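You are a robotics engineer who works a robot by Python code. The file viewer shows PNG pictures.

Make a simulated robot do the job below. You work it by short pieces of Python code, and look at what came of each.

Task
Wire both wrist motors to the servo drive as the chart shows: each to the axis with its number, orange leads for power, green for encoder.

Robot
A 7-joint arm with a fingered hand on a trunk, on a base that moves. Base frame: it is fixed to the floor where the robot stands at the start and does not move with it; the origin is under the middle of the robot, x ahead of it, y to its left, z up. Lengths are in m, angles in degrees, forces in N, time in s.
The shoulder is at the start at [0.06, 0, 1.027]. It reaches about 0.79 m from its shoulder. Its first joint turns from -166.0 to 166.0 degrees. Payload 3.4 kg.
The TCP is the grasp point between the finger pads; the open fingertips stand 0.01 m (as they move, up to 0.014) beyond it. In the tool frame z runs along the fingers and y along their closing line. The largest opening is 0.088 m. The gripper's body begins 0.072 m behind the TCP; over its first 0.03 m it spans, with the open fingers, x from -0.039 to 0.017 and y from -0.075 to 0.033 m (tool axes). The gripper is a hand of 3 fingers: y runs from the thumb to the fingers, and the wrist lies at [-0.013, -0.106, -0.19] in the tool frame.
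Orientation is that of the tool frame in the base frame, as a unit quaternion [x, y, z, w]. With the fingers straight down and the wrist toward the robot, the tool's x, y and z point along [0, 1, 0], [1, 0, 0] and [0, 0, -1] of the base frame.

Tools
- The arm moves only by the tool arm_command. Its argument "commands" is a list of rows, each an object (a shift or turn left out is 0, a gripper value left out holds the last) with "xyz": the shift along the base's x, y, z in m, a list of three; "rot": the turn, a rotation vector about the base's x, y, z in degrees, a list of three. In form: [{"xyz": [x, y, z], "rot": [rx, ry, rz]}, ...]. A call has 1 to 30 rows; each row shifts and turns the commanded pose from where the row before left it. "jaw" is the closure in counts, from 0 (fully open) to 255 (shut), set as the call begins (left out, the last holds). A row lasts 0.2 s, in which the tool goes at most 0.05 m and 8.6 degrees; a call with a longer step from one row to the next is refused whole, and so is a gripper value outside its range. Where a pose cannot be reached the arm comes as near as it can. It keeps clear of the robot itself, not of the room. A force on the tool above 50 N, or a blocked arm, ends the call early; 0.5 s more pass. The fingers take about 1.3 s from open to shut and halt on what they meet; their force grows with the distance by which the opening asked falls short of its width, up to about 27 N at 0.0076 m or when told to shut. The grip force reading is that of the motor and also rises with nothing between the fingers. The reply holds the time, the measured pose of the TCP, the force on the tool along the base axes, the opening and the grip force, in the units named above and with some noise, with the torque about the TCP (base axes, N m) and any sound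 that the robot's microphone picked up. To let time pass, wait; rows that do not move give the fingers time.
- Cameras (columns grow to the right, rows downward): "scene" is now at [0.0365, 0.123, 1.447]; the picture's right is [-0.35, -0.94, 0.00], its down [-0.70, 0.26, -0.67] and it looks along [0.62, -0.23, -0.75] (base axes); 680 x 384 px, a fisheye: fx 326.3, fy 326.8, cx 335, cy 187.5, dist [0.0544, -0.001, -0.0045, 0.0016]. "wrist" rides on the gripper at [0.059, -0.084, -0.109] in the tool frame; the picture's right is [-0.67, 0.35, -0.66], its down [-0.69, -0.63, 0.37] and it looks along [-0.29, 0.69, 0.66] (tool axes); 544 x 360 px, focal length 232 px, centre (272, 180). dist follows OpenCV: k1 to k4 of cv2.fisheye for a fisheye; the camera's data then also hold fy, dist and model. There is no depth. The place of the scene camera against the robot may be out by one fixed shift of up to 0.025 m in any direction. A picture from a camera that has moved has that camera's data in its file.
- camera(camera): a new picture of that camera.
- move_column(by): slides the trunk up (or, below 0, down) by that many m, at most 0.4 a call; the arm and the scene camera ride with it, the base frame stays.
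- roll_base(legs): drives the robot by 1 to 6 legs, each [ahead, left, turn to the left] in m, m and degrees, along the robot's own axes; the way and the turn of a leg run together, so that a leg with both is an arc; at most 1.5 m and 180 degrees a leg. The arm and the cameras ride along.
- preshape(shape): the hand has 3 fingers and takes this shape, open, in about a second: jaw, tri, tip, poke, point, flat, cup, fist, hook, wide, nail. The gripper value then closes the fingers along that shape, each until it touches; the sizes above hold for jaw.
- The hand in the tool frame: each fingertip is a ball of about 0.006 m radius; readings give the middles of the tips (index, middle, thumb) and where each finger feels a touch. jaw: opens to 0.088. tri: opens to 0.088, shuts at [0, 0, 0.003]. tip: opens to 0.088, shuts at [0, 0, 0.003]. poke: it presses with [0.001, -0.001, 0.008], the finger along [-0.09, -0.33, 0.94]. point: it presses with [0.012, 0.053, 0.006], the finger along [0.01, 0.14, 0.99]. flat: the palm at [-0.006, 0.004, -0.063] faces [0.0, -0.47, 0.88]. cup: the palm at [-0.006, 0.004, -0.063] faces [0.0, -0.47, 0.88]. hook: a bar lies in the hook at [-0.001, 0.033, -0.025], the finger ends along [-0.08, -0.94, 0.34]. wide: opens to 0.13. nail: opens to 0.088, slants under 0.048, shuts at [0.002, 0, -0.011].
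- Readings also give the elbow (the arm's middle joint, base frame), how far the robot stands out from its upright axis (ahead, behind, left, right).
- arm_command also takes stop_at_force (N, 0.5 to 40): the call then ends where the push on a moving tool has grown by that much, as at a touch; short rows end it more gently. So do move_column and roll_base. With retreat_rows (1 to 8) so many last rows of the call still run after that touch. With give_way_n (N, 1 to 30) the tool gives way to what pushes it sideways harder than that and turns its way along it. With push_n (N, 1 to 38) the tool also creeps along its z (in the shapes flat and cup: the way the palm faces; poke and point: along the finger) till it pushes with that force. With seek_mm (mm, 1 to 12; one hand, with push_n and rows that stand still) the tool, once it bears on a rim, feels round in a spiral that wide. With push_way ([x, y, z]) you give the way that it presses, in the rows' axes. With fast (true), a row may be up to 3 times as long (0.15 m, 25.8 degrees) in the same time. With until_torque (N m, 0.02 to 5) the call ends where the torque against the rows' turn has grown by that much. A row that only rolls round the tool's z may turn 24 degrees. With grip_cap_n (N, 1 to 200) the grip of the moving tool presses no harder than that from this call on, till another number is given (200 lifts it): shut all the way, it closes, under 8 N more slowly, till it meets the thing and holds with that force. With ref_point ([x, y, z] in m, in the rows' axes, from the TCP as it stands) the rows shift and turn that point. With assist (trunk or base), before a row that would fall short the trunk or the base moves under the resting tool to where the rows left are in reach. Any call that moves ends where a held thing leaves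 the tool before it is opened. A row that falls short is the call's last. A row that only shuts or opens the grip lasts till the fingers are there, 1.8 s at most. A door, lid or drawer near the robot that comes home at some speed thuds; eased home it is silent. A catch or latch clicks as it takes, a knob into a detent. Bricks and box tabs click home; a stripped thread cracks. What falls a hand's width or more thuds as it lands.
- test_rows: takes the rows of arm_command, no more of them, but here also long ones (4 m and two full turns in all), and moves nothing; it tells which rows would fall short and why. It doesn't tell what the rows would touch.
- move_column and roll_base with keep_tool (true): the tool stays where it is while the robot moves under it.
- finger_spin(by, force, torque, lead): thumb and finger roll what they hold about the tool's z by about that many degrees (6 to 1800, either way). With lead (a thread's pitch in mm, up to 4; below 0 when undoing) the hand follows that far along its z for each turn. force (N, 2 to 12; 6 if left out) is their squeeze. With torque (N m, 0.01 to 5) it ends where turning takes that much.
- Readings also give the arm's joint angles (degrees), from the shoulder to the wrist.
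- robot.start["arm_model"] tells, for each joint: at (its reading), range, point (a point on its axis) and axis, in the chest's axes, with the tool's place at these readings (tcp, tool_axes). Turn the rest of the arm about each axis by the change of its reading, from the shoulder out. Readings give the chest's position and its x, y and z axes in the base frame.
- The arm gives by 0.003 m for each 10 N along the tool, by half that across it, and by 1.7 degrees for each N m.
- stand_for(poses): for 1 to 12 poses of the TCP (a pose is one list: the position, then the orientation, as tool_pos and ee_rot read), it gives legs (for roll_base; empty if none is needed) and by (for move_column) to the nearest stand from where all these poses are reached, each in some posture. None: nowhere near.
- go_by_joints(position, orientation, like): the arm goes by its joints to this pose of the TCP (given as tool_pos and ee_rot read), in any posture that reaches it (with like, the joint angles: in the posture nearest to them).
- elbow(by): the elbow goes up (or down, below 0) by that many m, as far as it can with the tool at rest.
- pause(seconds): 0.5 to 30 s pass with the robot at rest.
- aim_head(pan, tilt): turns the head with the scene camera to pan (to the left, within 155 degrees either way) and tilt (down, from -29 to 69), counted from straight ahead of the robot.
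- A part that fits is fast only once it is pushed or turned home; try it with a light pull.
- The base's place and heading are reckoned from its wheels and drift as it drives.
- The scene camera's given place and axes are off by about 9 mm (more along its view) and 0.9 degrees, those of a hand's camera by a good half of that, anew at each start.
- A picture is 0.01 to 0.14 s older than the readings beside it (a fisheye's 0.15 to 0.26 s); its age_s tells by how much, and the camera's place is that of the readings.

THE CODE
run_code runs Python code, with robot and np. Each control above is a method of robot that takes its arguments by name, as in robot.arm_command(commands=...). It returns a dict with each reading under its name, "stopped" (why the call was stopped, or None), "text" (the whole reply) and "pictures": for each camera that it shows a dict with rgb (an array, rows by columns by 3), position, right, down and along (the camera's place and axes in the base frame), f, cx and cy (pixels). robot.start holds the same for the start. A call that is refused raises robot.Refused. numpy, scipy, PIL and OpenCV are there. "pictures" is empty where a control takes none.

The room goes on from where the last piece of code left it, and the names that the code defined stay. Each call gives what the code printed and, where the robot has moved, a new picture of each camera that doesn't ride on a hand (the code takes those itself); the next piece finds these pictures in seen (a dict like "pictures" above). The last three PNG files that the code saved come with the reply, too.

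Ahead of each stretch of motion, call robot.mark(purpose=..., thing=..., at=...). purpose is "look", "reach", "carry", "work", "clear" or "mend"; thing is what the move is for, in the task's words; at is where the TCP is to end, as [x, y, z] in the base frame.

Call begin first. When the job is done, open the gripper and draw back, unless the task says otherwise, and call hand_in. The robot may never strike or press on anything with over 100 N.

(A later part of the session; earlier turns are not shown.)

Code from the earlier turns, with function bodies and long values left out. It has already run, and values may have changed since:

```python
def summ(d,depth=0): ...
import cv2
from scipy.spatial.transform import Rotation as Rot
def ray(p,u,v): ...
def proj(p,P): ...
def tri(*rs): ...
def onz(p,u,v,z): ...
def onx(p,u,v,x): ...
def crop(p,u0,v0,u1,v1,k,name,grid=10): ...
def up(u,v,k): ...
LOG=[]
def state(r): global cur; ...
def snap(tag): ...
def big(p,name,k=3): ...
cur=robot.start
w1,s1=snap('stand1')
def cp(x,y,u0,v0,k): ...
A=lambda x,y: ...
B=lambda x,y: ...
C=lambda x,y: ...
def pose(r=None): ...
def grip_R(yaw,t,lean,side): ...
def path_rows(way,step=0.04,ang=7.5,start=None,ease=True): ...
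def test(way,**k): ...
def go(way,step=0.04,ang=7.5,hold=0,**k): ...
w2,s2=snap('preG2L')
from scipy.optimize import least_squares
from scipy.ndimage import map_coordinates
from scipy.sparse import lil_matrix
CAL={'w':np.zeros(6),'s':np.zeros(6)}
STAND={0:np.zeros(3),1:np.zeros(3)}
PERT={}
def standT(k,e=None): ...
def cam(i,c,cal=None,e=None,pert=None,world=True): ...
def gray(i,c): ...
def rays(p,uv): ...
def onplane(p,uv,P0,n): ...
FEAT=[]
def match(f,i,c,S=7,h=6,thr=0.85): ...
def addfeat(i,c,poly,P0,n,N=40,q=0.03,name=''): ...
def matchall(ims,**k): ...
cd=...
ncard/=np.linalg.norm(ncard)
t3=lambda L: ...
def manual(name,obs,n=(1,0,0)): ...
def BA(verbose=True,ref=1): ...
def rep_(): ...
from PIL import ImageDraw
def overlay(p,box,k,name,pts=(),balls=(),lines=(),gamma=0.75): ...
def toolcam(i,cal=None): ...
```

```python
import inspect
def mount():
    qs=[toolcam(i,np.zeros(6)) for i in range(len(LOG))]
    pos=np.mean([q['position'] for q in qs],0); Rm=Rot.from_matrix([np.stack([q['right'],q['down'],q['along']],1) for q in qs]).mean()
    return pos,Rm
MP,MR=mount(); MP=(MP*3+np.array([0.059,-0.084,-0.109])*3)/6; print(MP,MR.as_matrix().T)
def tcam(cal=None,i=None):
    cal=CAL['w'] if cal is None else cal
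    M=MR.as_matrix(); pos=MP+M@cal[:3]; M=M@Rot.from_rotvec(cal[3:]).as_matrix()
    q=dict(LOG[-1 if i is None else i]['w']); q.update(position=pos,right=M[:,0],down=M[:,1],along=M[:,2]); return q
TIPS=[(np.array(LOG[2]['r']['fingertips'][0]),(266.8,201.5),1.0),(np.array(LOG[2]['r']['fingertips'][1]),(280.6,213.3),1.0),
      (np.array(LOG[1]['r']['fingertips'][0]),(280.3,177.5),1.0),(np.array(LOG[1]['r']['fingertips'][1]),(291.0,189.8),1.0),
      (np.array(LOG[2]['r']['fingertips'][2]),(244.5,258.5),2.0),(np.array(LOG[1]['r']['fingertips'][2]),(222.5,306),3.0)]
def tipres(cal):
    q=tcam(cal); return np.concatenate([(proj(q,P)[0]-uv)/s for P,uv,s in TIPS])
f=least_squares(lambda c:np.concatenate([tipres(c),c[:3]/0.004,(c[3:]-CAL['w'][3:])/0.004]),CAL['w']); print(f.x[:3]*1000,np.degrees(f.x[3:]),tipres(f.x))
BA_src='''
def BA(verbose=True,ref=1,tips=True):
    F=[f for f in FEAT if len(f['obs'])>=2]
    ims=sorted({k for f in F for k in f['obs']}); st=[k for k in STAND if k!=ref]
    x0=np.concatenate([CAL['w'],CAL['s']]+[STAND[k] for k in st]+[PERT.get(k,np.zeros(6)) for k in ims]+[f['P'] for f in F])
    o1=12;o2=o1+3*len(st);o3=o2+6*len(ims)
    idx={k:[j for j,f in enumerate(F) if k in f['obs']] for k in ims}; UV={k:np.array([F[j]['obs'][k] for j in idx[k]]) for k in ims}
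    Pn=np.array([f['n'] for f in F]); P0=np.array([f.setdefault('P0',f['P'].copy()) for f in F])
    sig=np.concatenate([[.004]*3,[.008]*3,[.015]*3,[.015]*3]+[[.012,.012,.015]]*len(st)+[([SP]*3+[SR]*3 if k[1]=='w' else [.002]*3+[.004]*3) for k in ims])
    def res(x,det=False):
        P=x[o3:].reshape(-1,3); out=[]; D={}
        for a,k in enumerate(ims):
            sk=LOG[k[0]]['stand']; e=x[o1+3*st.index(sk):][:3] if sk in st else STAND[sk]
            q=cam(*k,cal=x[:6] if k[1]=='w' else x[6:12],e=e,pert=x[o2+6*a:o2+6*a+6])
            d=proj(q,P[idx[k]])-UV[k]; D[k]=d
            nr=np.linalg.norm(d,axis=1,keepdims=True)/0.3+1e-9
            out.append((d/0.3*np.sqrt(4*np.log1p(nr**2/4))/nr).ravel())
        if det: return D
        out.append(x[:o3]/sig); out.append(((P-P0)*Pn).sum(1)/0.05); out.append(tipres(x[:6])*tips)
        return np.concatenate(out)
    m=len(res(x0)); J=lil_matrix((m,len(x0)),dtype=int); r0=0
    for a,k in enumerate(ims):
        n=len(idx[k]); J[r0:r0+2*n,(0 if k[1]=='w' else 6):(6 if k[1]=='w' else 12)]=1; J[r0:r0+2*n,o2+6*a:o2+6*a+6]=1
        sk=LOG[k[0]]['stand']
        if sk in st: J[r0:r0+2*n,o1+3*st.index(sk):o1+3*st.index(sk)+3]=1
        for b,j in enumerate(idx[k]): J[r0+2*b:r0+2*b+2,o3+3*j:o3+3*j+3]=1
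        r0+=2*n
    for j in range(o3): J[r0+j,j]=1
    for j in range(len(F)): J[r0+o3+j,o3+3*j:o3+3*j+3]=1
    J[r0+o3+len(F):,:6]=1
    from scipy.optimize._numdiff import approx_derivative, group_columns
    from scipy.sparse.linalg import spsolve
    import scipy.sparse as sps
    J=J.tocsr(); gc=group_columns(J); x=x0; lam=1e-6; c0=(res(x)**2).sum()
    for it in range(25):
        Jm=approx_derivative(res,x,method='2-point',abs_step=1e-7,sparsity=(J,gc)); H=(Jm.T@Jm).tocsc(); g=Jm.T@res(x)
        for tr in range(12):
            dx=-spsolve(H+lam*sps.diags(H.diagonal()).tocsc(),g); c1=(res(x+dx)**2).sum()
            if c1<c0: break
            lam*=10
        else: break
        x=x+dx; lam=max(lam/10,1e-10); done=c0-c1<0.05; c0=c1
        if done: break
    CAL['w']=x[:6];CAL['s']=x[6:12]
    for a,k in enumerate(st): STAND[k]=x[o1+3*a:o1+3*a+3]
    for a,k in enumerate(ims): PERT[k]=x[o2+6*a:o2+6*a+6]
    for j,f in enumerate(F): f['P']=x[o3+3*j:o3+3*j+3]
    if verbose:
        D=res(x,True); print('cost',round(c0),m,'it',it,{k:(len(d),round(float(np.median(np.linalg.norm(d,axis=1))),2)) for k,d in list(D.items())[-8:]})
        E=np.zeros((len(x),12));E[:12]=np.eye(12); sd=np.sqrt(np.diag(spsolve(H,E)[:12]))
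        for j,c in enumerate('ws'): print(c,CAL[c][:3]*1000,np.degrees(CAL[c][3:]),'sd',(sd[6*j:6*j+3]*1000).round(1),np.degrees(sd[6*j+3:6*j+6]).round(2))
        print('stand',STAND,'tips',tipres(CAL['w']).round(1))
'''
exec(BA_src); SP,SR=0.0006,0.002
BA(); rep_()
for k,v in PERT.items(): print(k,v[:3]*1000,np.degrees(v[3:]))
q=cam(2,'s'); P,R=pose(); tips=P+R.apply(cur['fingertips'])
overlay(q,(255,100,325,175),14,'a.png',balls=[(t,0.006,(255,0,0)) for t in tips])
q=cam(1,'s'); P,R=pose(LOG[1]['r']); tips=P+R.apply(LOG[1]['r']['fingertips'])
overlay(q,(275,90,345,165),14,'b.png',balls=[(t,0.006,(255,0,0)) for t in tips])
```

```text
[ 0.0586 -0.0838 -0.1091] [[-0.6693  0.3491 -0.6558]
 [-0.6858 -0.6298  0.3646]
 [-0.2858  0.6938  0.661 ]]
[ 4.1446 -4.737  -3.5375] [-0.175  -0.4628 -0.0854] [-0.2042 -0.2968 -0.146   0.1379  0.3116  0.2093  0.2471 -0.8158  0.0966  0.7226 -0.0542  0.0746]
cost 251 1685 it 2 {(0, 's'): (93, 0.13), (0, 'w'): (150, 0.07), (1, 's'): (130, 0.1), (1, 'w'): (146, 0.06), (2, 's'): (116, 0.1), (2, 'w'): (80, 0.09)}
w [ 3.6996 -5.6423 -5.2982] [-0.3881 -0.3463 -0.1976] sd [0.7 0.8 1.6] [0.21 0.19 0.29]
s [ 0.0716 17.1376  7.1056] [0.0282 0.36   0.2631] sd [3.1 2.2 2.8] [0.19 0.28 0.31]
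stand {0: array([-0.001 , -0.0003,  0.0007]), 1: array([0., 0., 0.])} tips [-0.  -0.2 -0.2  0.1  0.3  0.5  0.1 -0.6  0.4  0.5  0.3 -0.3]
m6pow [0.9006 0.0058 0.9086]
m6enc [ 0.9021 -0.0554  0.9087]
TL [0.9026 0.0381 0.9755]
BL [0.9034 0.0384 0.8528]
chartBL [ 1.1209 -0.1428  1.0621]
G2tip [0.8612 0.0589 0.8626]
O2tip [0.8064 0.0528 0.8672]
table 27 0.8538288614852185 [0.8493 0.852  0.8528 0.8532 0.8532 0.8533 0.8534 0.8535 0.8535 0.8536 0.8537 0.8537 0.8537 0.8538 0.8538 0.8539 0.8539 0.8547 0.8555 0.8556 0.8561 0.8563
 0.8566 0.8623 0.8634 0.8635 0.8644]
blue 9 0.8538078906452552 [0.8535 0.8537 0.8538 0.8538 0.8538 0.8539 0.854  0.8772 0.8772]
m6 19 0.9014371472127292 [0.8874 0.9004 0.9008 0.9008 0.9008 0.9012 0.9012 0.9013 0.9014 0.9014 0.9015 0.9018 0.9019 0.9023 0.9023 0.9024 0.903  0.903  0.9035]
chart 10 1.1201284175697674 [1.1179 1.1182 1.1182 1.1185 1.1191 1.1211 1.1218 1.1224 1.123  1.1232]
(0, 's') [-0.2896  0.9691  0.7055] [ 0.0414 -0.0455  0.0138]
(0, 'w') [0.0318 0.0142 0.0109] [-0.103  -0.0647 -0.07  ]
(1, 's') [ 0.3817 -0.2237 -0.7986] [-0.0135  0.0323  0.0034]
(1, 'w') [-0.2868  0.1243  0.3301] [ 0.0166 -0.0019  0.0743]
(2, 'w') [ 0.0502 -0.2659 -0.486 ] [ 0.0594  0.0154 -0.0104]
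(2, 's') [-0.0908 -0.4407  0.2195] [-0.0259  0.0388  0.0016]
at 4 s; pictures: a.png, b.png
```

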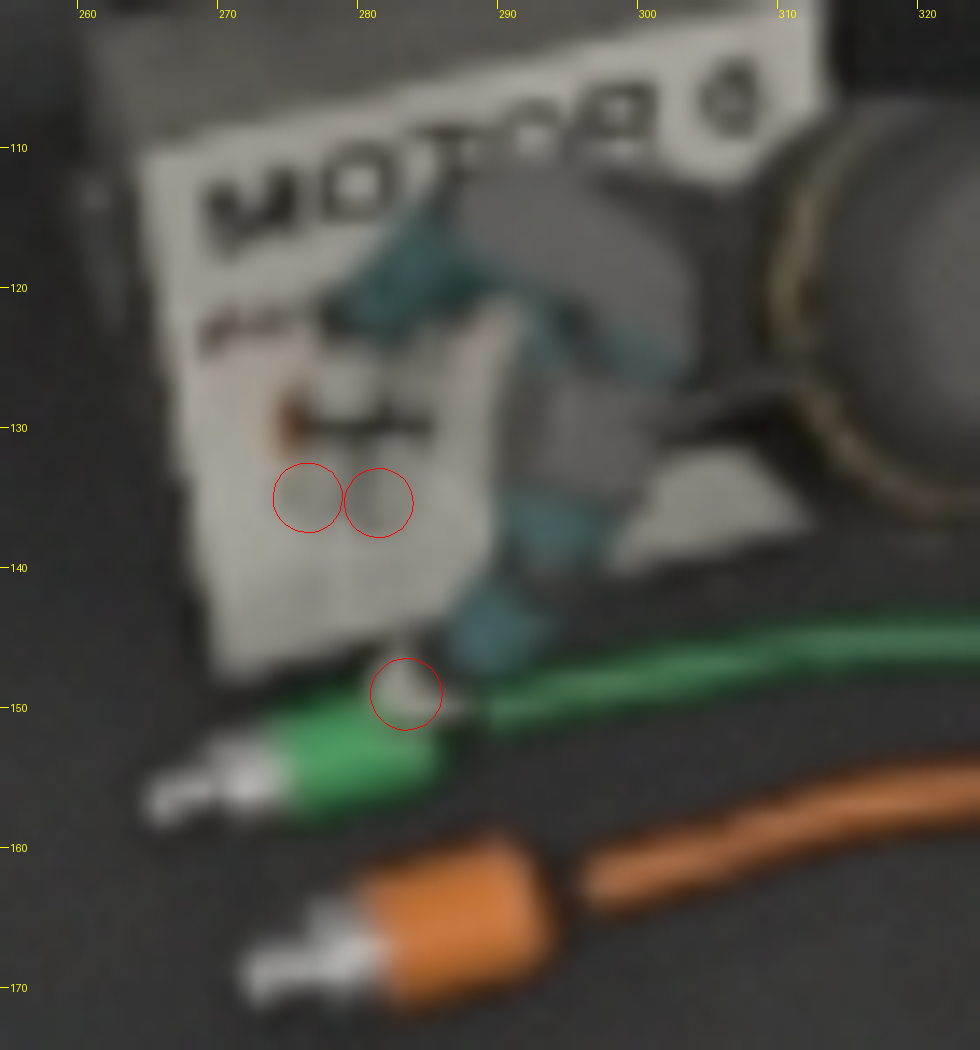

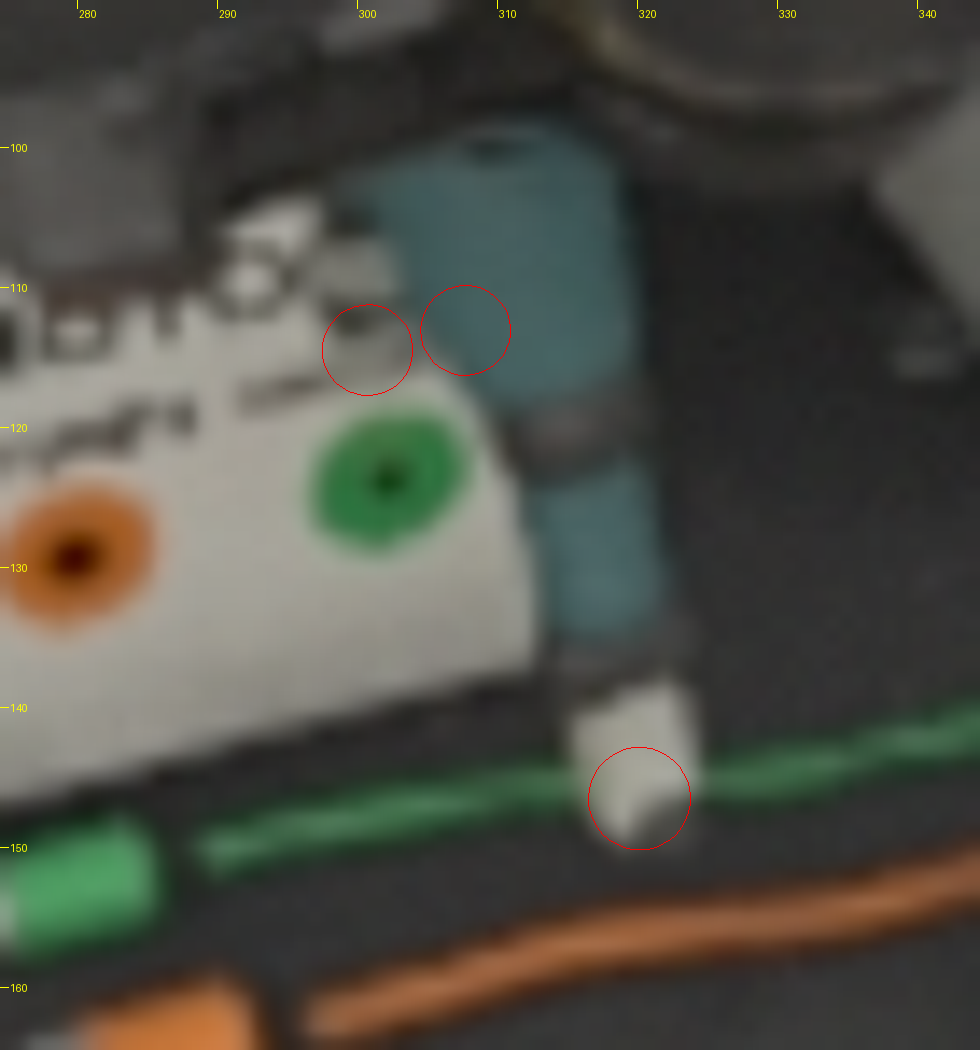

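```python
ZT=0.854
# plug model along its axis, s=0 at the middle of the coloured body: list of (s0,s1,r)
PLUG={'G':dict(L=0.028,r=0.0085,Lc=0.010,rc=0.008,Lp=0.012,rp=0.0035),'O':dict(L=0.028,r=0.0115,Lc=0.010,rc=0.011,Lp=0.012,rp=0.006)}
def segs(m): 
    a=m['L']/2; return [(-a,a,m['r']),(a,a+m['Lc'],m['rc']),(a+m['Lc'],a+m['Lc']+m['Lp'],m['rp'])]
def tipoff(k): m=PLUG[k]; return m['L']/2+m['Lc']+m['Lp']
def axis(yaw,pitch=0): y,p=np.radians([yaw,pitch]); return np.array([np.cos(y)*np.cos(p),np.sin(y)*np.cos(p),np.sin(p)])
def pluglines(p,c,a,m,col=(255,0,255)):
    out=[]; v=p['position']-c; e1=v-a*(v@a); D=np.linalg.norm(e1); e1/=D; e2=np.cross(a,e1)
    for s0,s1,r in segs(m):
        b=np.arccos(r/D); th=np.linspace(-b,b,15)[:,None]; ring=r*(np.cos(th)*e1+np.sin(th)*e2)
        out.append((np.vstack([c+a*s0+ring,(c+a*s1+ring)[::-1],c+a*s0+ring[:1]]),col))
    return out
def chroma(p,k):
    I=p['rgb'].astype(np.float32); R,G,B=I[...,0],I[...,1],I[...,2]
    return (G-(R+B)/2*1.0) if k=='G' else (R-B)
def edgepts(p,c,a,m,parts):
    """model contour samples: (3D point, 3D outward neighbour, kind)"""
    v=p['position']-c; e1=v-a*(v@a); D=np.linalg.norm(e1); e1/=D; e2=np.cross(a,e1); out=[]
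    for j,(s0,s1,r) in enumerate(segs(m)):
        b=np.arccos(r/D)
        for sg in (1,-1):
            n=np.cos(b)*e1+sg*np.sin(b)*e2
            for s_ in np.linspace(s0+.15*(s1-s0),s1-.15*(s1-s0),10 if j==0 else 5): out.append((c+a*s_+r*n,n,f'side{j}'))
        for e,s_,sg in (('back',s0,-1),('front',s1,1)):
            see=((p['position']-(c+a*s_))@a)*sg>0   # end face is seen -> outline is the far arc
            for th in np.linspace(-0.9,0.9,7):
                far=see and not (j==0 and e=='front') and e!='back' or (see and e=='back' and j==0)
                n=np.cos(th)*e1*(-1 if far else 1)+np.sin(th)*e2
                out.append((c+a*s_+r*n,a*sg,f'{e}{j}'))
    return [o for o in out if o[2] in parts]
def findedge(img,uv,n,S=2.5,sign=-1):
    t=np.arange(-S,S+.01,.1); tn=np.array([-n[1],n[0]]); prof=0
    for o in (-.7,0,.7):
        q=uv+t[:,None]*n+o*tn; prof=prof+map_coordinates(img,[q[:,1],q[:,0]],order=3,mode='nearest')/3
    g=np.gradient(prof,t); g=np.convolve(g,np.ones(5)/5,'same'); g=np.abs(g) if sign==0 else g*sign
    j=g.argmax()
    return (t[j],g[j]) if 2<j<len(t)-3 else (0,0)
def fitplug(views,k,x0,unpack,prior=None,parts=('side0','front0','back0','side1','side2','front2'),its=4,S=2.5,mask=None,ming=(9,6),verbose=True):
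    x=np.array(x0,float)
    for it in range(its):
        obs=[]
        for p in views:
            c,a,m=unpack(x); E=edgepts(p,c,a,m,parts); ch=chroma(p,k); gr=p['rgb'].astype(np.float32).mean(2)
            uv0=proj(p,c)[0]; u0,v0=np.maximum(uv0-90,0).astype(int); ch=ch[v0:v0+180,u0:u0+180]; gr=gr[v0:v0+180,u0:u0+180]
            for j,(P,n,kind) in enumerate(E):
                uv=proj(p,P)[0]
                if kind.startswith('side'): tg=proj(p,P+a*1e-3)[0]-uv
                else:
                    rad=(P-c)-a*((P-c)@a); tg=proj(p,P+np.cross(a,rad)*0.1)[0]-uv
                nn=np.array([-tg[1],tg[0]]); nn/=np.linalg.norm(nn)
                if nn@(proj(p,P+n*1e-3)[0]-uv)<0: nn=-nn
                if mask is not None and mask(p,uv,kind): continue
                t,g=findedge(ch,uv-[u0,v0],nn,S) if kind.endswith('0') else findedge(gr,uv-[u0,v0],nn,S,0)
                if g>(ming[0] if kind.endswith('0') else ming[1]): obs.append((id(p),j,uv+t*nn,nn,1.0 if kind.endswith('0') else 0.7))
        def res(x):
            c,a,m=unpack(x); UV={id(p):proj(p,np.array([e[0] for e in edgepts(p,c,a,m,parts)])) for p in views}
            d=np.array([(UV[i][j]-uv)@nn*w_/0.4 for i,j,uv,nn,w_ in obs])
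            d=np.sign(d)*np.sqrt(2*np.log1p(d*d/2))
            return np.concatenate([d,prior(x) if prior else []])
        f=least_squares(res,x,x_scale='jac',diff_step=None); x=f.x; S=max(1.5,S*0.75)
    if verbose: print('n',len(obs),'rms',np.sqrt(np.mean(f.fun[:len(obs)]**2)).round(2),'sd',np.sqrt(np.diag(np.linalg.pinv(f.jac.T@f.jac))).round(4))
    return x
keys=['L','r','Lc','rc','Lp','rp']
V=[cam(2,'w'),cam(1,'w')]
L=[]
for k,c0 in (('O',[0.808,0.017,0.866]),('G',[0.863,0.022,0.863])):
    d0=np.array([PLUG[k][q] for q in keys])
    un=lambda x:(x[:3],axis(x[3]),dict(zip(keys,x[4:])))
    x=fitplug(V,k,[*c0,92,*d0],un,prior=lambda x:np.r_[(x[4:]-d0)/0.004,(x[2]-ZT-x[5])/0.0004],its=6,S=3.5)
    print(k,x); L+=[(un(x))]
for p,nm,box,kk in ((V[0],'a.png',(175,215,295,335),10),(V[1],'b.png',(175,130,245,200),14)):
    overlay(p,box,kk,nm,lines=sum([pluglines(p,*l) for l in L],[]))
```

```text
n 115 rms 0.36 sd [0.0002 0.0001 0.0003 0.2299 0.0002 0.0001 0.0028 0.0001 0.0028 0.0001]
O [ 0.8088  0.0154  0.8645 91.2779  0.0276  0.0109  0.0111  0.011   0.0131  0.0059]
n 105 rms 0.39 sd [0.0004 0.0001 0.0004 0.4294 0.0003 0.0001 0.0028 0.0002 0.0028 0.0002]
G [ 0.8615  0.0206  0.8629 91.7073  0.0276  0.009   0.0113  0.0088  0.0133  0.001 ]
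at 4 s; pictures: a.png, b.png
```

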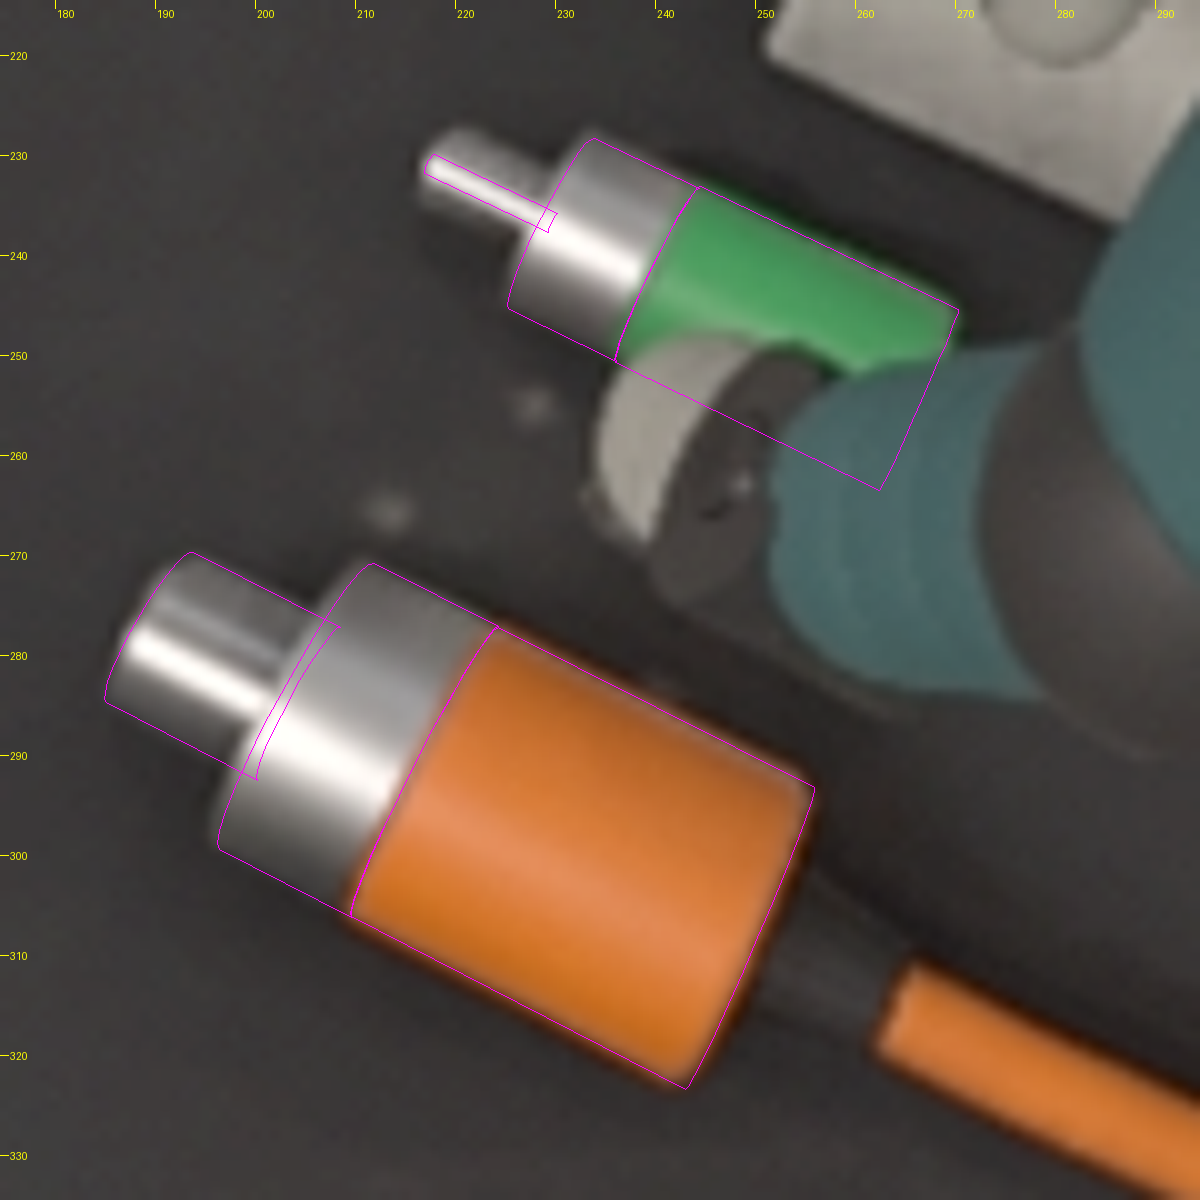

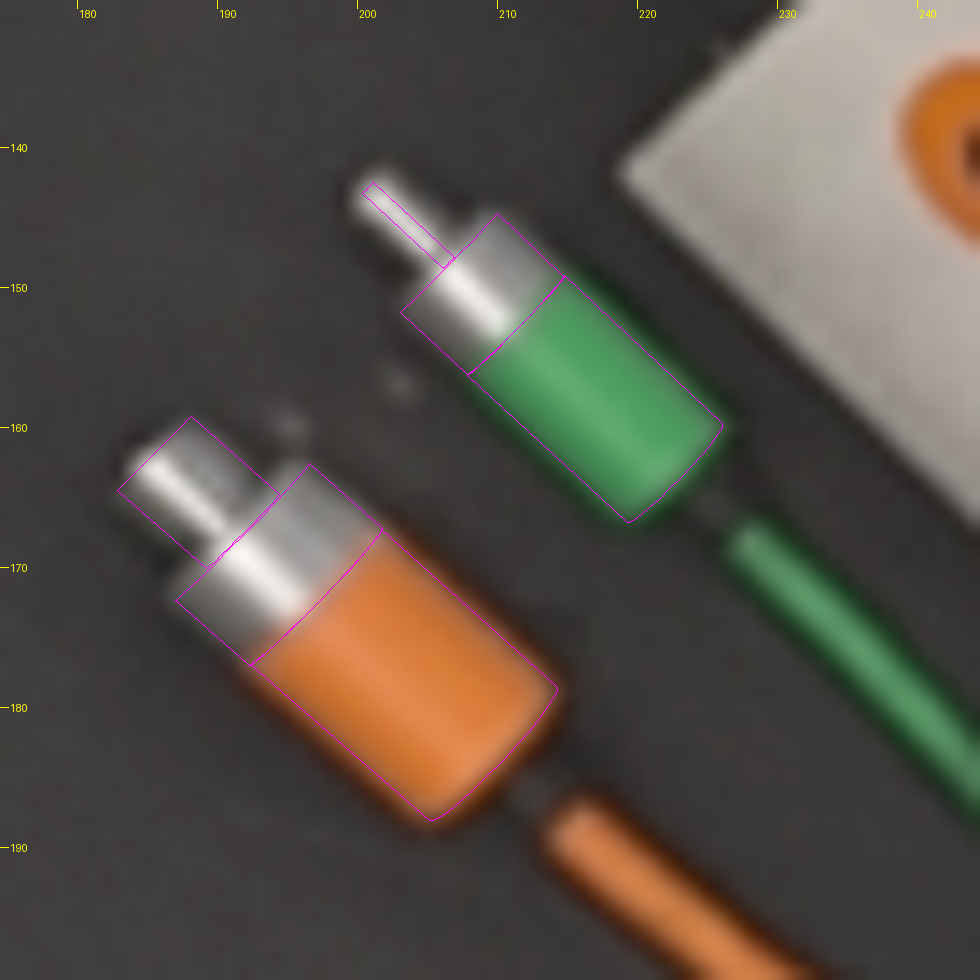

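```python
PLUG={'G':dict(L=0.0277,r=0.009,Lc=0.012,rc=0.009,Lp=0.0125,rp=0.004),'O':dict(L=0.0277,r=0.011,Lc=0.012,rc=0.011,Lp=0.0125,rp=0.006)}
q=tcam()
for nm,uv in (('tip',(266.8,201.5)),('DIP',(277,188)),('PIP',(296.5,173)),('MCP',(348,156))):
    print(nm,[onplane(q,uv,[x,0,0],np.array([1.,0,0]))[0] for x in (0.0054,0.008,0.011)])
def grasp_pose(c,yaw,t,lean,side,s=0.001,dz=0.0):
    R=grip_R(yaw,t,lean,side); mid=np.array([-0.001,-0.0005,0.003])
    return np.array(c)+axis(yaw)*s+[0,0,dz]-R.apply(mid),R
for lean in (8,10,12):
    P,R=grasp_pose([0.8615,0.0206,0.863],91.7,30,lean,1,dz=0.001)
    print(lean,P,P+R.apply([[0.0054,0.02,0.003],[-0.0091,0.021,0.003],[0,-0.0215,0.0023]]),(P+R.apply([[0.008,0.043,-0.035],[-0.012,0.043,-0.035],[0.017,0.033,-0.072],[-0.039,0.033,-0.072]]))[:,0])
```

```text
tip [array([0.0054, 0.0215, 0.0028]), array([ 0.008 ,  0.0166, -0.0027]), array([ 0.011 ,  0.0111, -0.0091])]
DIP [array([ 0.0054,  0.0339, -0.0018]), array([ 0.008 ,  0.0285, -0.0072]), array([ 0.011 ,  0.0223, -0.0133])]
PIP [array([ 0.0054,  0.0416, -0.0189]), array([ 0.008 ,  0.0359, -0.0234]), array([ 0.011 ,  0.0292, -0.0287])]
MCP [array([ 0.0054,  0.0298, -0.0632]), array([ 0.008 ,  0.0246, -0.0657]), array([ 0.011 ,  0.0186, -0.0685])]
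8 [0.8616 0.021  0.8671] [[0.8812 0.0277 0.87  ]
 [0.8835 0.0152 0.863 ]
 [0.8405 0.0215 0.8622]] [0.8997 0.9016 0.885  0.8903]
10 [0.8614 0.021  0.8671] [[0.8809 0.0277 0.8707]
 [0.8835 0.0152 0.8637]
 [0.8406 0.0215 0.8614]] [0.8981 0.9004 0.8823 0.8886]
12 [0.8613 0.021  0.8671] [[0.8807 0.0277 0.8714]
 [0.8835 0.0152 0.8645]
 [0.8407 0.0215 0.8607]] [0.8966 0.8992 0.8795 0.8868]
at 4 s; pictures: none, as the robot has not moved
```

```python
def snap(tag,stand=None):
    pw=robot.camera(camera='wrist')['pictures']['wrist']; ps=robot.camera(camera='scene')['pictures']['scene']
    LOG.append(dict(tag=tag,w=pw,s=ps,r=cur,stand=LOG[-1]['stand'] if stand is None else stand)); i=len(LOG)-1; print('snap',i,tag)
    return i
def campose(i):
    """tool pose (odometry frame) from the wrist camera's stated pose"""
    p=cam(i,'w',cal=np.zeros(6),pert=np.zeros(6),world=False); Rc=Rot.from_matrix(np.stack([p['right'],p['down'],p['along']],1))
    R=Rc*MR.inv(); return p['position']-R.apply(MP),R
print(campose(2)[0],pose()[0],np.degrees((campose(2)[1]*pose()[1].inv()).as_rotvec()))
def close(jaw=255,**k):
    r=robot.arm_command(commands=[dict(xyz=[0,0,0])],jaw=jaw,**k); state(r); return r
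P,R=grasp_pose([0.8088,0.0154,0.865],91.3,30,5,1)
robot.mark(purpose='reach',thing='rear orange lead, left plug',at=P.tolist())
r=go([(P+[0,-0.002,0.025],R),(P,R)],step=0.02)
i=snap('atO2L'); print(P,campose(i)[0])
q=cam(i,'w'); overlay(q,(170,130,350,310),6,'a.png',lines=pluglines(q,np.array([0.8088,0.0154,0.8647]),axis(91.3),PLUG['O']))
```

```text
[0.8248 0.0168 0.9305] [0.8256 0.0173 0.9312] [0.0387 0.0321 0.0252]
{'stopped': None, 'clock': 5.5, 'tool_pos': [0.8088, 0.0143, 0.8662], 'ee_rot': [0.667, 0.698, 0.212, -0.153], 'ft_force': [-1.0, -1.0, -0.5], 'wrist_torque': [0.0, 0.0, -0.01], 'finger_gap': 0.0334, 'grasp_force': 0.0, 'joint angles': [11.2, 39.7, 1.6, 94.2, 82.8, 30.7, -72.2], 'elbow': [0.4498, -0.0541, 1.2066], 'robot x, y, heading': [0.1988, -0.02, 0.3], 'chest position': [0.1977, -0.0187, 1.0259]}
['fingertips: [[0.0054, 0.0217, 0.003], [-0.0091, 0.0225, 0.0029], [0.0003, -0.0233, 0.0023]]', "joints allow a turn about the tool's z of: [20.0, -80.0]"]
snap 3 atO2L
[0.809  0.0158 0.8681] [0.8103 0.0145 0.8668]
at 6 s; pictures: scene, a.png
```

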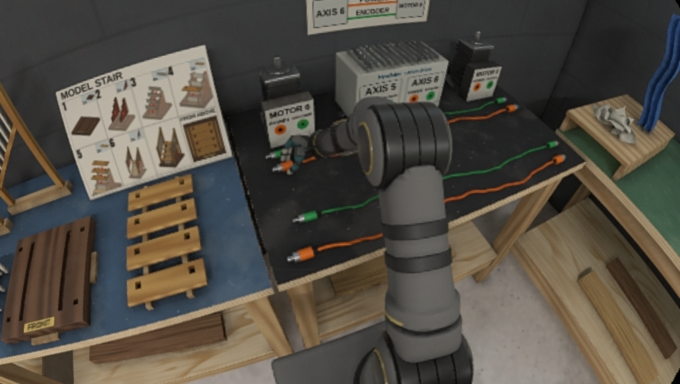

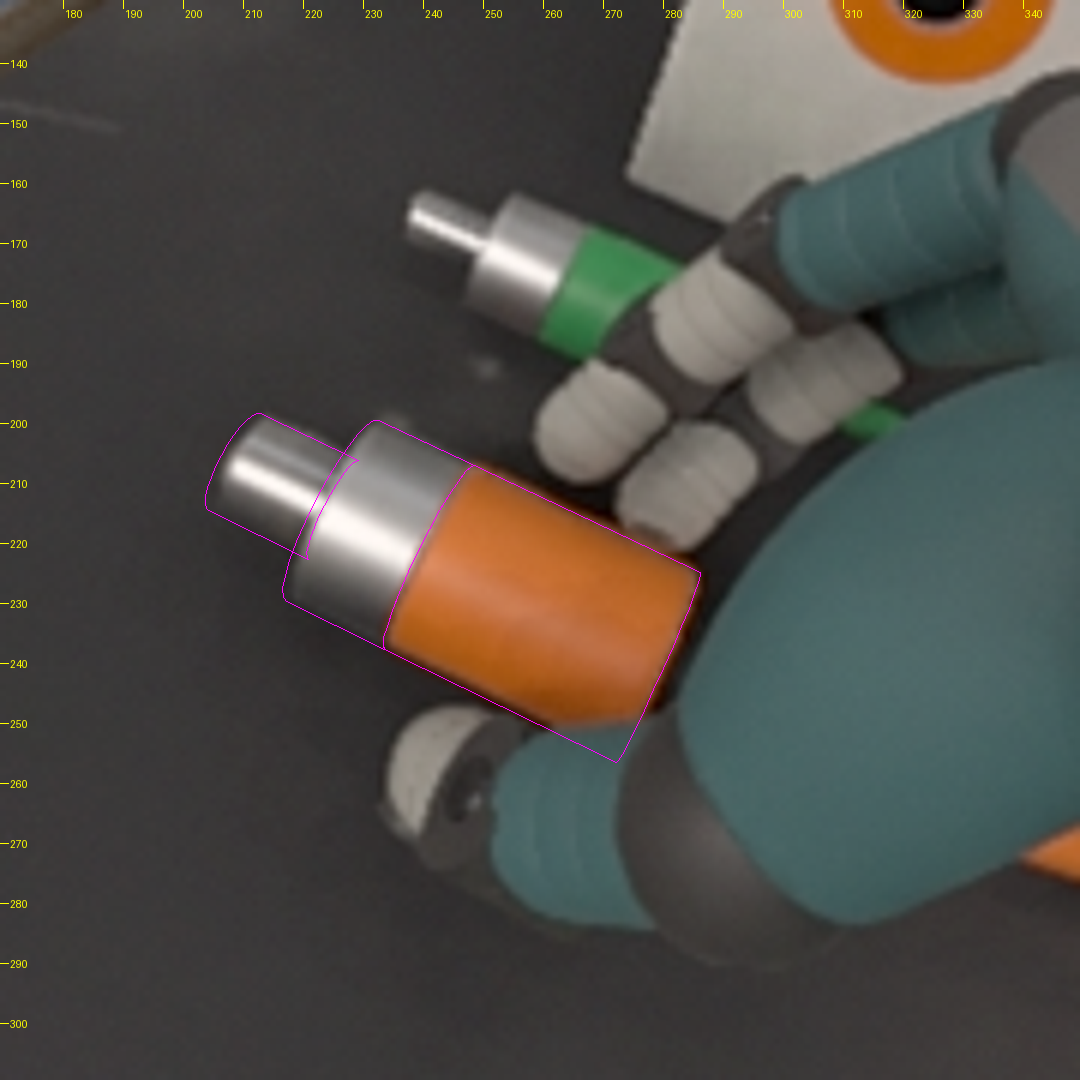

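```python
robot.mark(purpose='reach',thing='rear orange lead, left plug',at=cur['tool_pos'])
r=close()
i=snap('gripO2L')
q=cam(i,'w'); overlay(q,(170,130,350,310),6,'a.png',lines=pluglines(q,np.array([0.8088,0.0154,0.8647]),axis(91.3),PLUG['O']))
crop(LOG[i]['s'],325,35,515,130,9,'b.png',10)
bl=onz(cam(1,'s'),*C(843,696),ZT); print('drive BL',bl,onz(cam(1,'s'),*C(1040,648),ZT),onz(cam(1,'s'),*C(700,510),ZT),'A5pow',onx(cam(1,'s'),*C(948,553),bl[0]))
print('m5 base',onz(cam(2,'s'),*cp(1234,207,220,60,5),ZT),onz(cam(2,'s'),*cp(1363,185,220,60,5),ZT))
```

```text
{'stopped': None, 'clock': 7.0, 'tool_pos': [0.8091, 0.0163, 0.8671], 'ee_rot': [0.667, 0.697, 0.213, -0.154], 'ft_force': [-0.6, 0.8, 2.2], 'wrist_torque': [0.07, -0.03, 0.0], 'finger_gap': 0.0165, 'grasp_force': 27.3, 'joint angles': [11.2, 39.6, 1.6, 94.3, 82.8, 30.7, -72.1], 'elbow': [0.4456, -0.0567, 1.2056], 'robot x, y, heading': [0.1988, -0.02, 0.3], 'chest position': [0.1975, -0.0186, 1.026]}
['mean force: [0.15, 0.24, 0.48]', 'fingertips: [[0.0032, 0.0115, 0.0025], [-0.0101, 0.0126, 0.002], [0.0009, -0.0138, 0.0012]]', 'touch: [[0.0022, 0.0087, 0.0039], [-0.0106, 0.0088, 0.0038], [-0.0001, -0.0107, 0.0031]]', "joints allow a turn about the tool's z of: [20.0, -80.0]"]
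snap 4 gripO2L
drive BL [ 0.9072 -0.211   0.854 ] [ 0.9098 -0.2915  0.854 ] [ 1.0375 -0.2053  0.854 ] A5pow [ 0.9072 -0.2486  0.9079]
m5 base [ 0.9201 -0.6299  0.854 ] [ 0.9187 -0.7522  0.854 ]
at 7 s; pictures: scene, a.png, b.png
```

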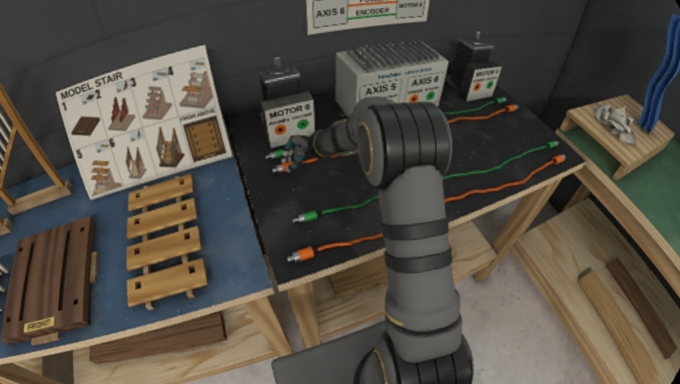

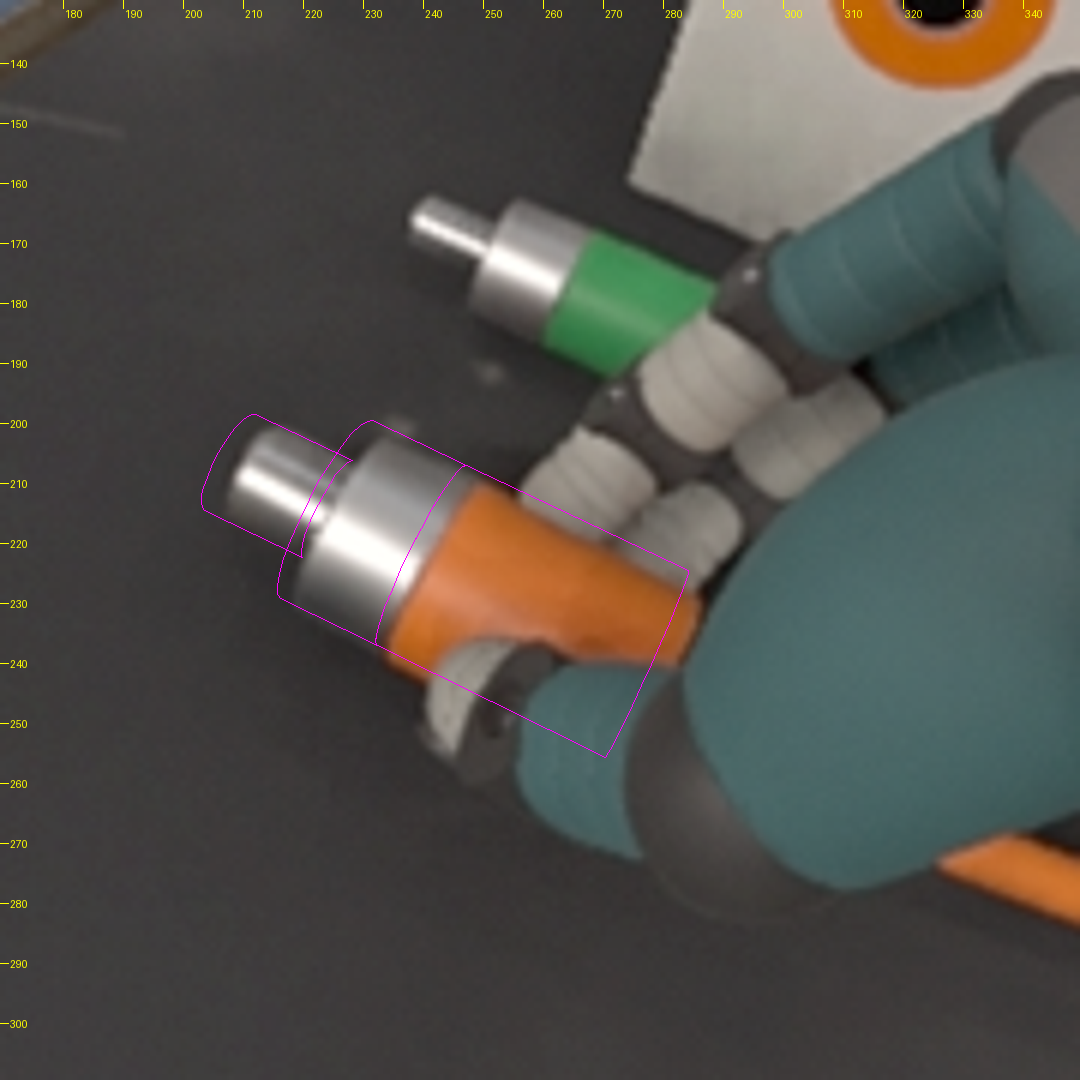

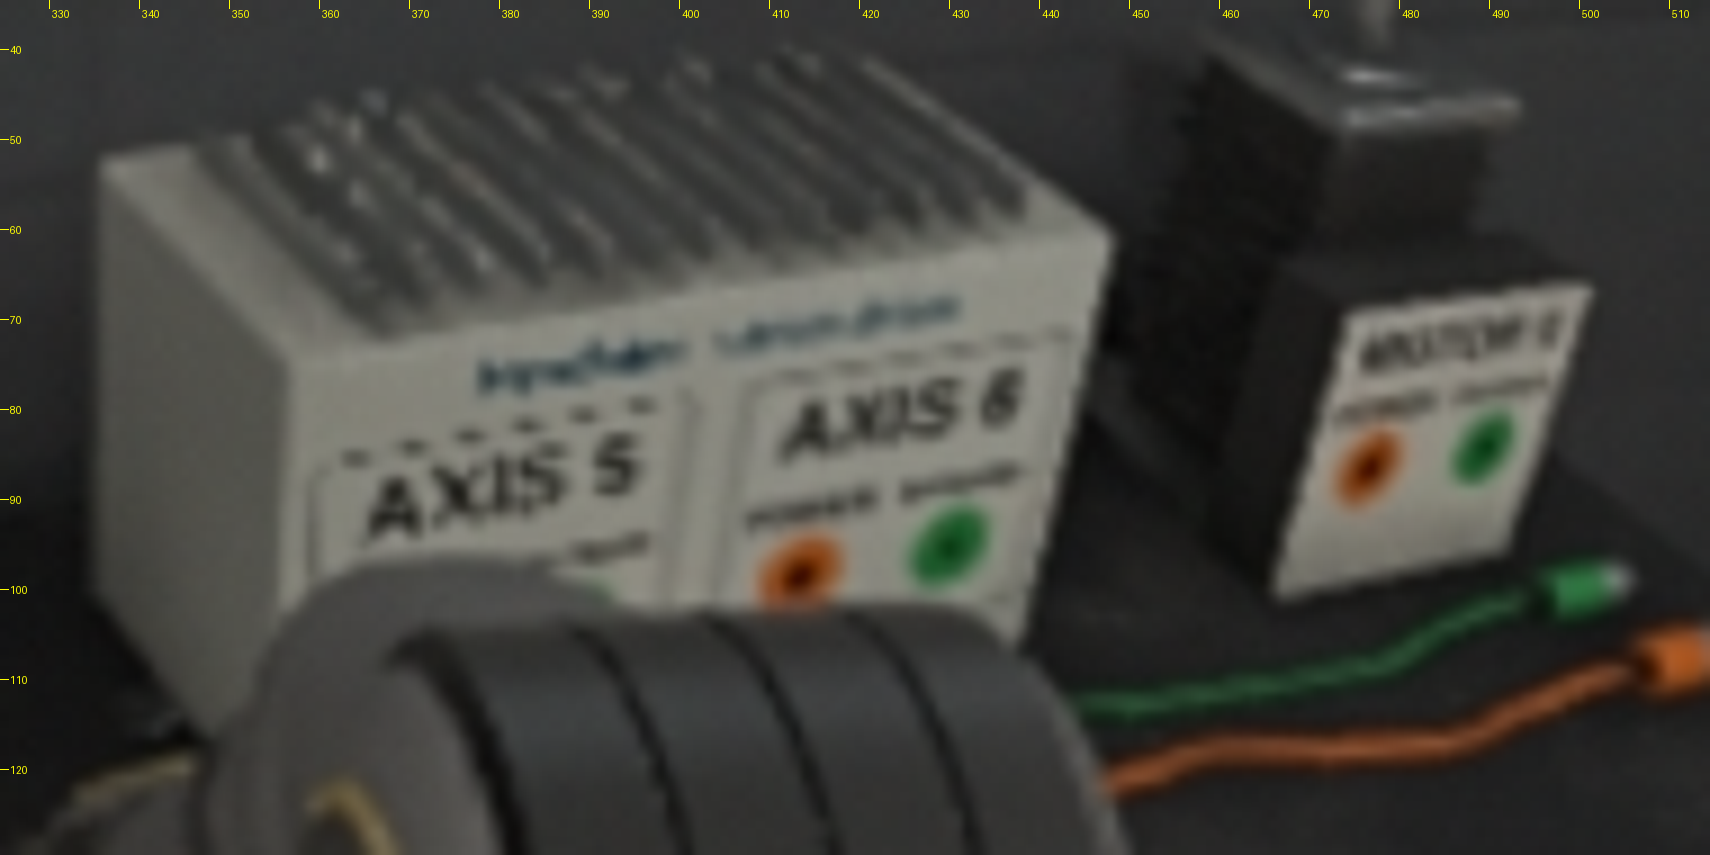

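```python
def inhand(i,k,side,t=30,verbose=True,name='a.png',x0=None):
    """plug centre and axis in the tool frame"""
    q=tcam(i=i); tips=np.array(LOG[i]['r']['fingertips']); ym=((tips[0,1]+tips[1,1])/2+tips[2,1])/2
    def un(x):
        th,ya=np.radians(x[3:5]); return x[:3],np.array([side*np.cos(th)*np.cos(ya),np.sin(ya),np.sin(th)*np.cos(ya)]),PLUG[k]
    tuv=proj(q,tips); I=q['rgb'].astype(float)
    def mask(p,uv,kind):
        if np.linalg.norm(uv-tuv[2])<14: return True
        u,v=np.round(uv).astype(int); pt=I[v-2:v+3,u-2:u+3].reshape(-1,3)
        return ((pt[:,2]>pt[:,0]*1.15)&(pt[:,2]>0.85*pt[:,1])&(pt[:,1]>45)).sum()>2
    x0=x0 if x0 is not None else [-0.001,ym,0.005,t,0]
    def pr(x):
        c,a,_=un(x); y0=c[1]-a[1]*(c[0]+0.001)/a[0]
        return np.array([(y0-ym)/0.001,(x[3]-t)/10,x[4]/4])
    x=fitplug([q],k,x0,un,prior=pr,parts=('side0','front0','back0','side1','side2','front2','front1'),its=6,S=4,mask=mask,verbose=verbose)
    c,a,_=un(x)
    if name: overlay(q,(185,150,345,310),6,name,lines=pluglines(q,c,a,PLUG[k]),balls=[(t_,0.006,(255,0,0)) for t_ in tips])
    if verbose: print('in hand',x,'tip',c+a*tipoff(k))
    return c,a,x
c,a,xh=inhand(4,'O',1)
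P,R=campose(4); print(P,P+R.apply(c),R.apply(a))
```

```text
n 53 rms 0.67 sd [0.0002 0.0005 0.0007 0.8357 0.5849]
in hand [-0.0032 -0.002   0.0046 30.3357  4.2271] tip [0.0299 0.0008 0.0239]
[0.809  0.0133 0.869 ] [0.8075 0.0128 0.8633] [0.0519 0.9986 0.0016]
at 7 s; pictures: a.png
```

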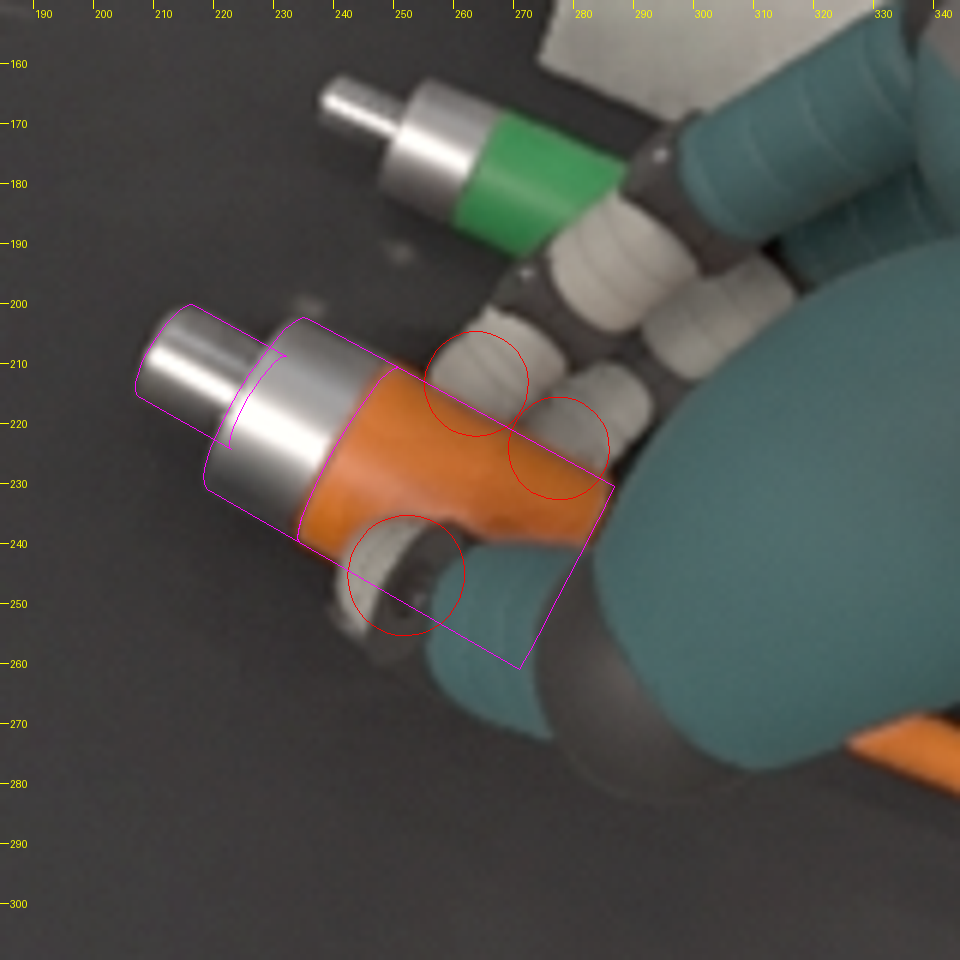

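```python
YAW=1.6
def align(R,a,d):
    v=R.apply(a); ax=np.cross(v,d); n=np.linalg.norm(ax)
    return (Rot.from_rotvec(ax/n*np.arctan2(n,v@d)) if n>1e-9 else Rot.identity())*R
def plug_pose(tip,yaw,c,a,k,side,lean=0,t=30,pitch=0):
    R=align(grip_R(yaw,t,lean,side),a,axis(yaw,pitch)); return np.array(tip)-R.apply(c+a*tipoff(k)),R
A5P=np.array([0.9083,-0.2486,0.908])
Pp,Rp=plug_pose(A5P-axis(YAW)*0.05,YAW,c,a,'O',1)
way=[([0.80,0.008,0.905],grip_R(82,30,4,1)),([0.775,-0.05,0.965],grip_R(45,30,2,1)),([0.775,-0.18,0.96],grip_R(12,30,0,1)),(Pp,Rp)]
test(way); test(way+[plug_pose(A5P+axis(YAW)*0.015,YAW,c,a,'O',1)])
robot.mark(purpose='carry',thing='rear orange lead, left plug to AXIS 5 power',at=Pp.tolist())
r=go(way[:1],step=0.02)
i=snap('lift'); c,a,xh=inhand(i,'O',1,x0=xh)
```

```text
15 every row is in reach
fingertips at the last pose, as now bent (base frame): [[0.826, -0.266, 0.912], [0.814, -0.268, 0.907], [0.821, -0.24, 0.912]]
16 every row is in reach
fingertips at the last pose, as now bent (base frame): [[0.891, -0.264, 0.913], [0.879, -0.266, 0.907], [0.886, -0.239, 0.912]]
{'stopped': None, 'clock': 8.0, 'tool_pos': [0.7988, 0.0068, 0.9047], 'ee_rot': [0.722, 0.642, 0.217, -0.142], 'ft_force': [0.3, -0.4, 0.3], 'wrist_torque': [0.01, -0.01, -0.01], 'finger_gap': 0.0142, 'grasp_force': 26.7, 'joint angles': [8.7, 30.2, 0.0, 101.2, 81.7, 24.2, -62.4], 'elbow': [0.4147, -0.0417, 1.2386], 'robot x, y, heading': [0.1988, -0.02, 0.3], 'chest position': [0.1977, -0.0187, 1.0259]}
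['fingertips: [[0.0057, 0.0114, 0.0032], [-0.0091, 0.0149, 0.003], [0.0009, -0.0138, 0.0012]]', 'touch: [[0.0061, 0.0087, 0.0041], [-0.0087, 0.0096, 0.0025], [0.0008, -0.0106, 0.0026]]', "joints allow a turn about the tool's z of: [10.0, -100.0]"]
snap 5 lift
n 47 rms 0.7 sd [0.0002 0.0005 0.0007 0.8459 0.5823]
in hand [-0.0021 -0.0012  0.0054 29.3995  0.0483] tip [ 0.0313 -0.0012  0.0242]
at 8 s; pictures: scene, a.png
```

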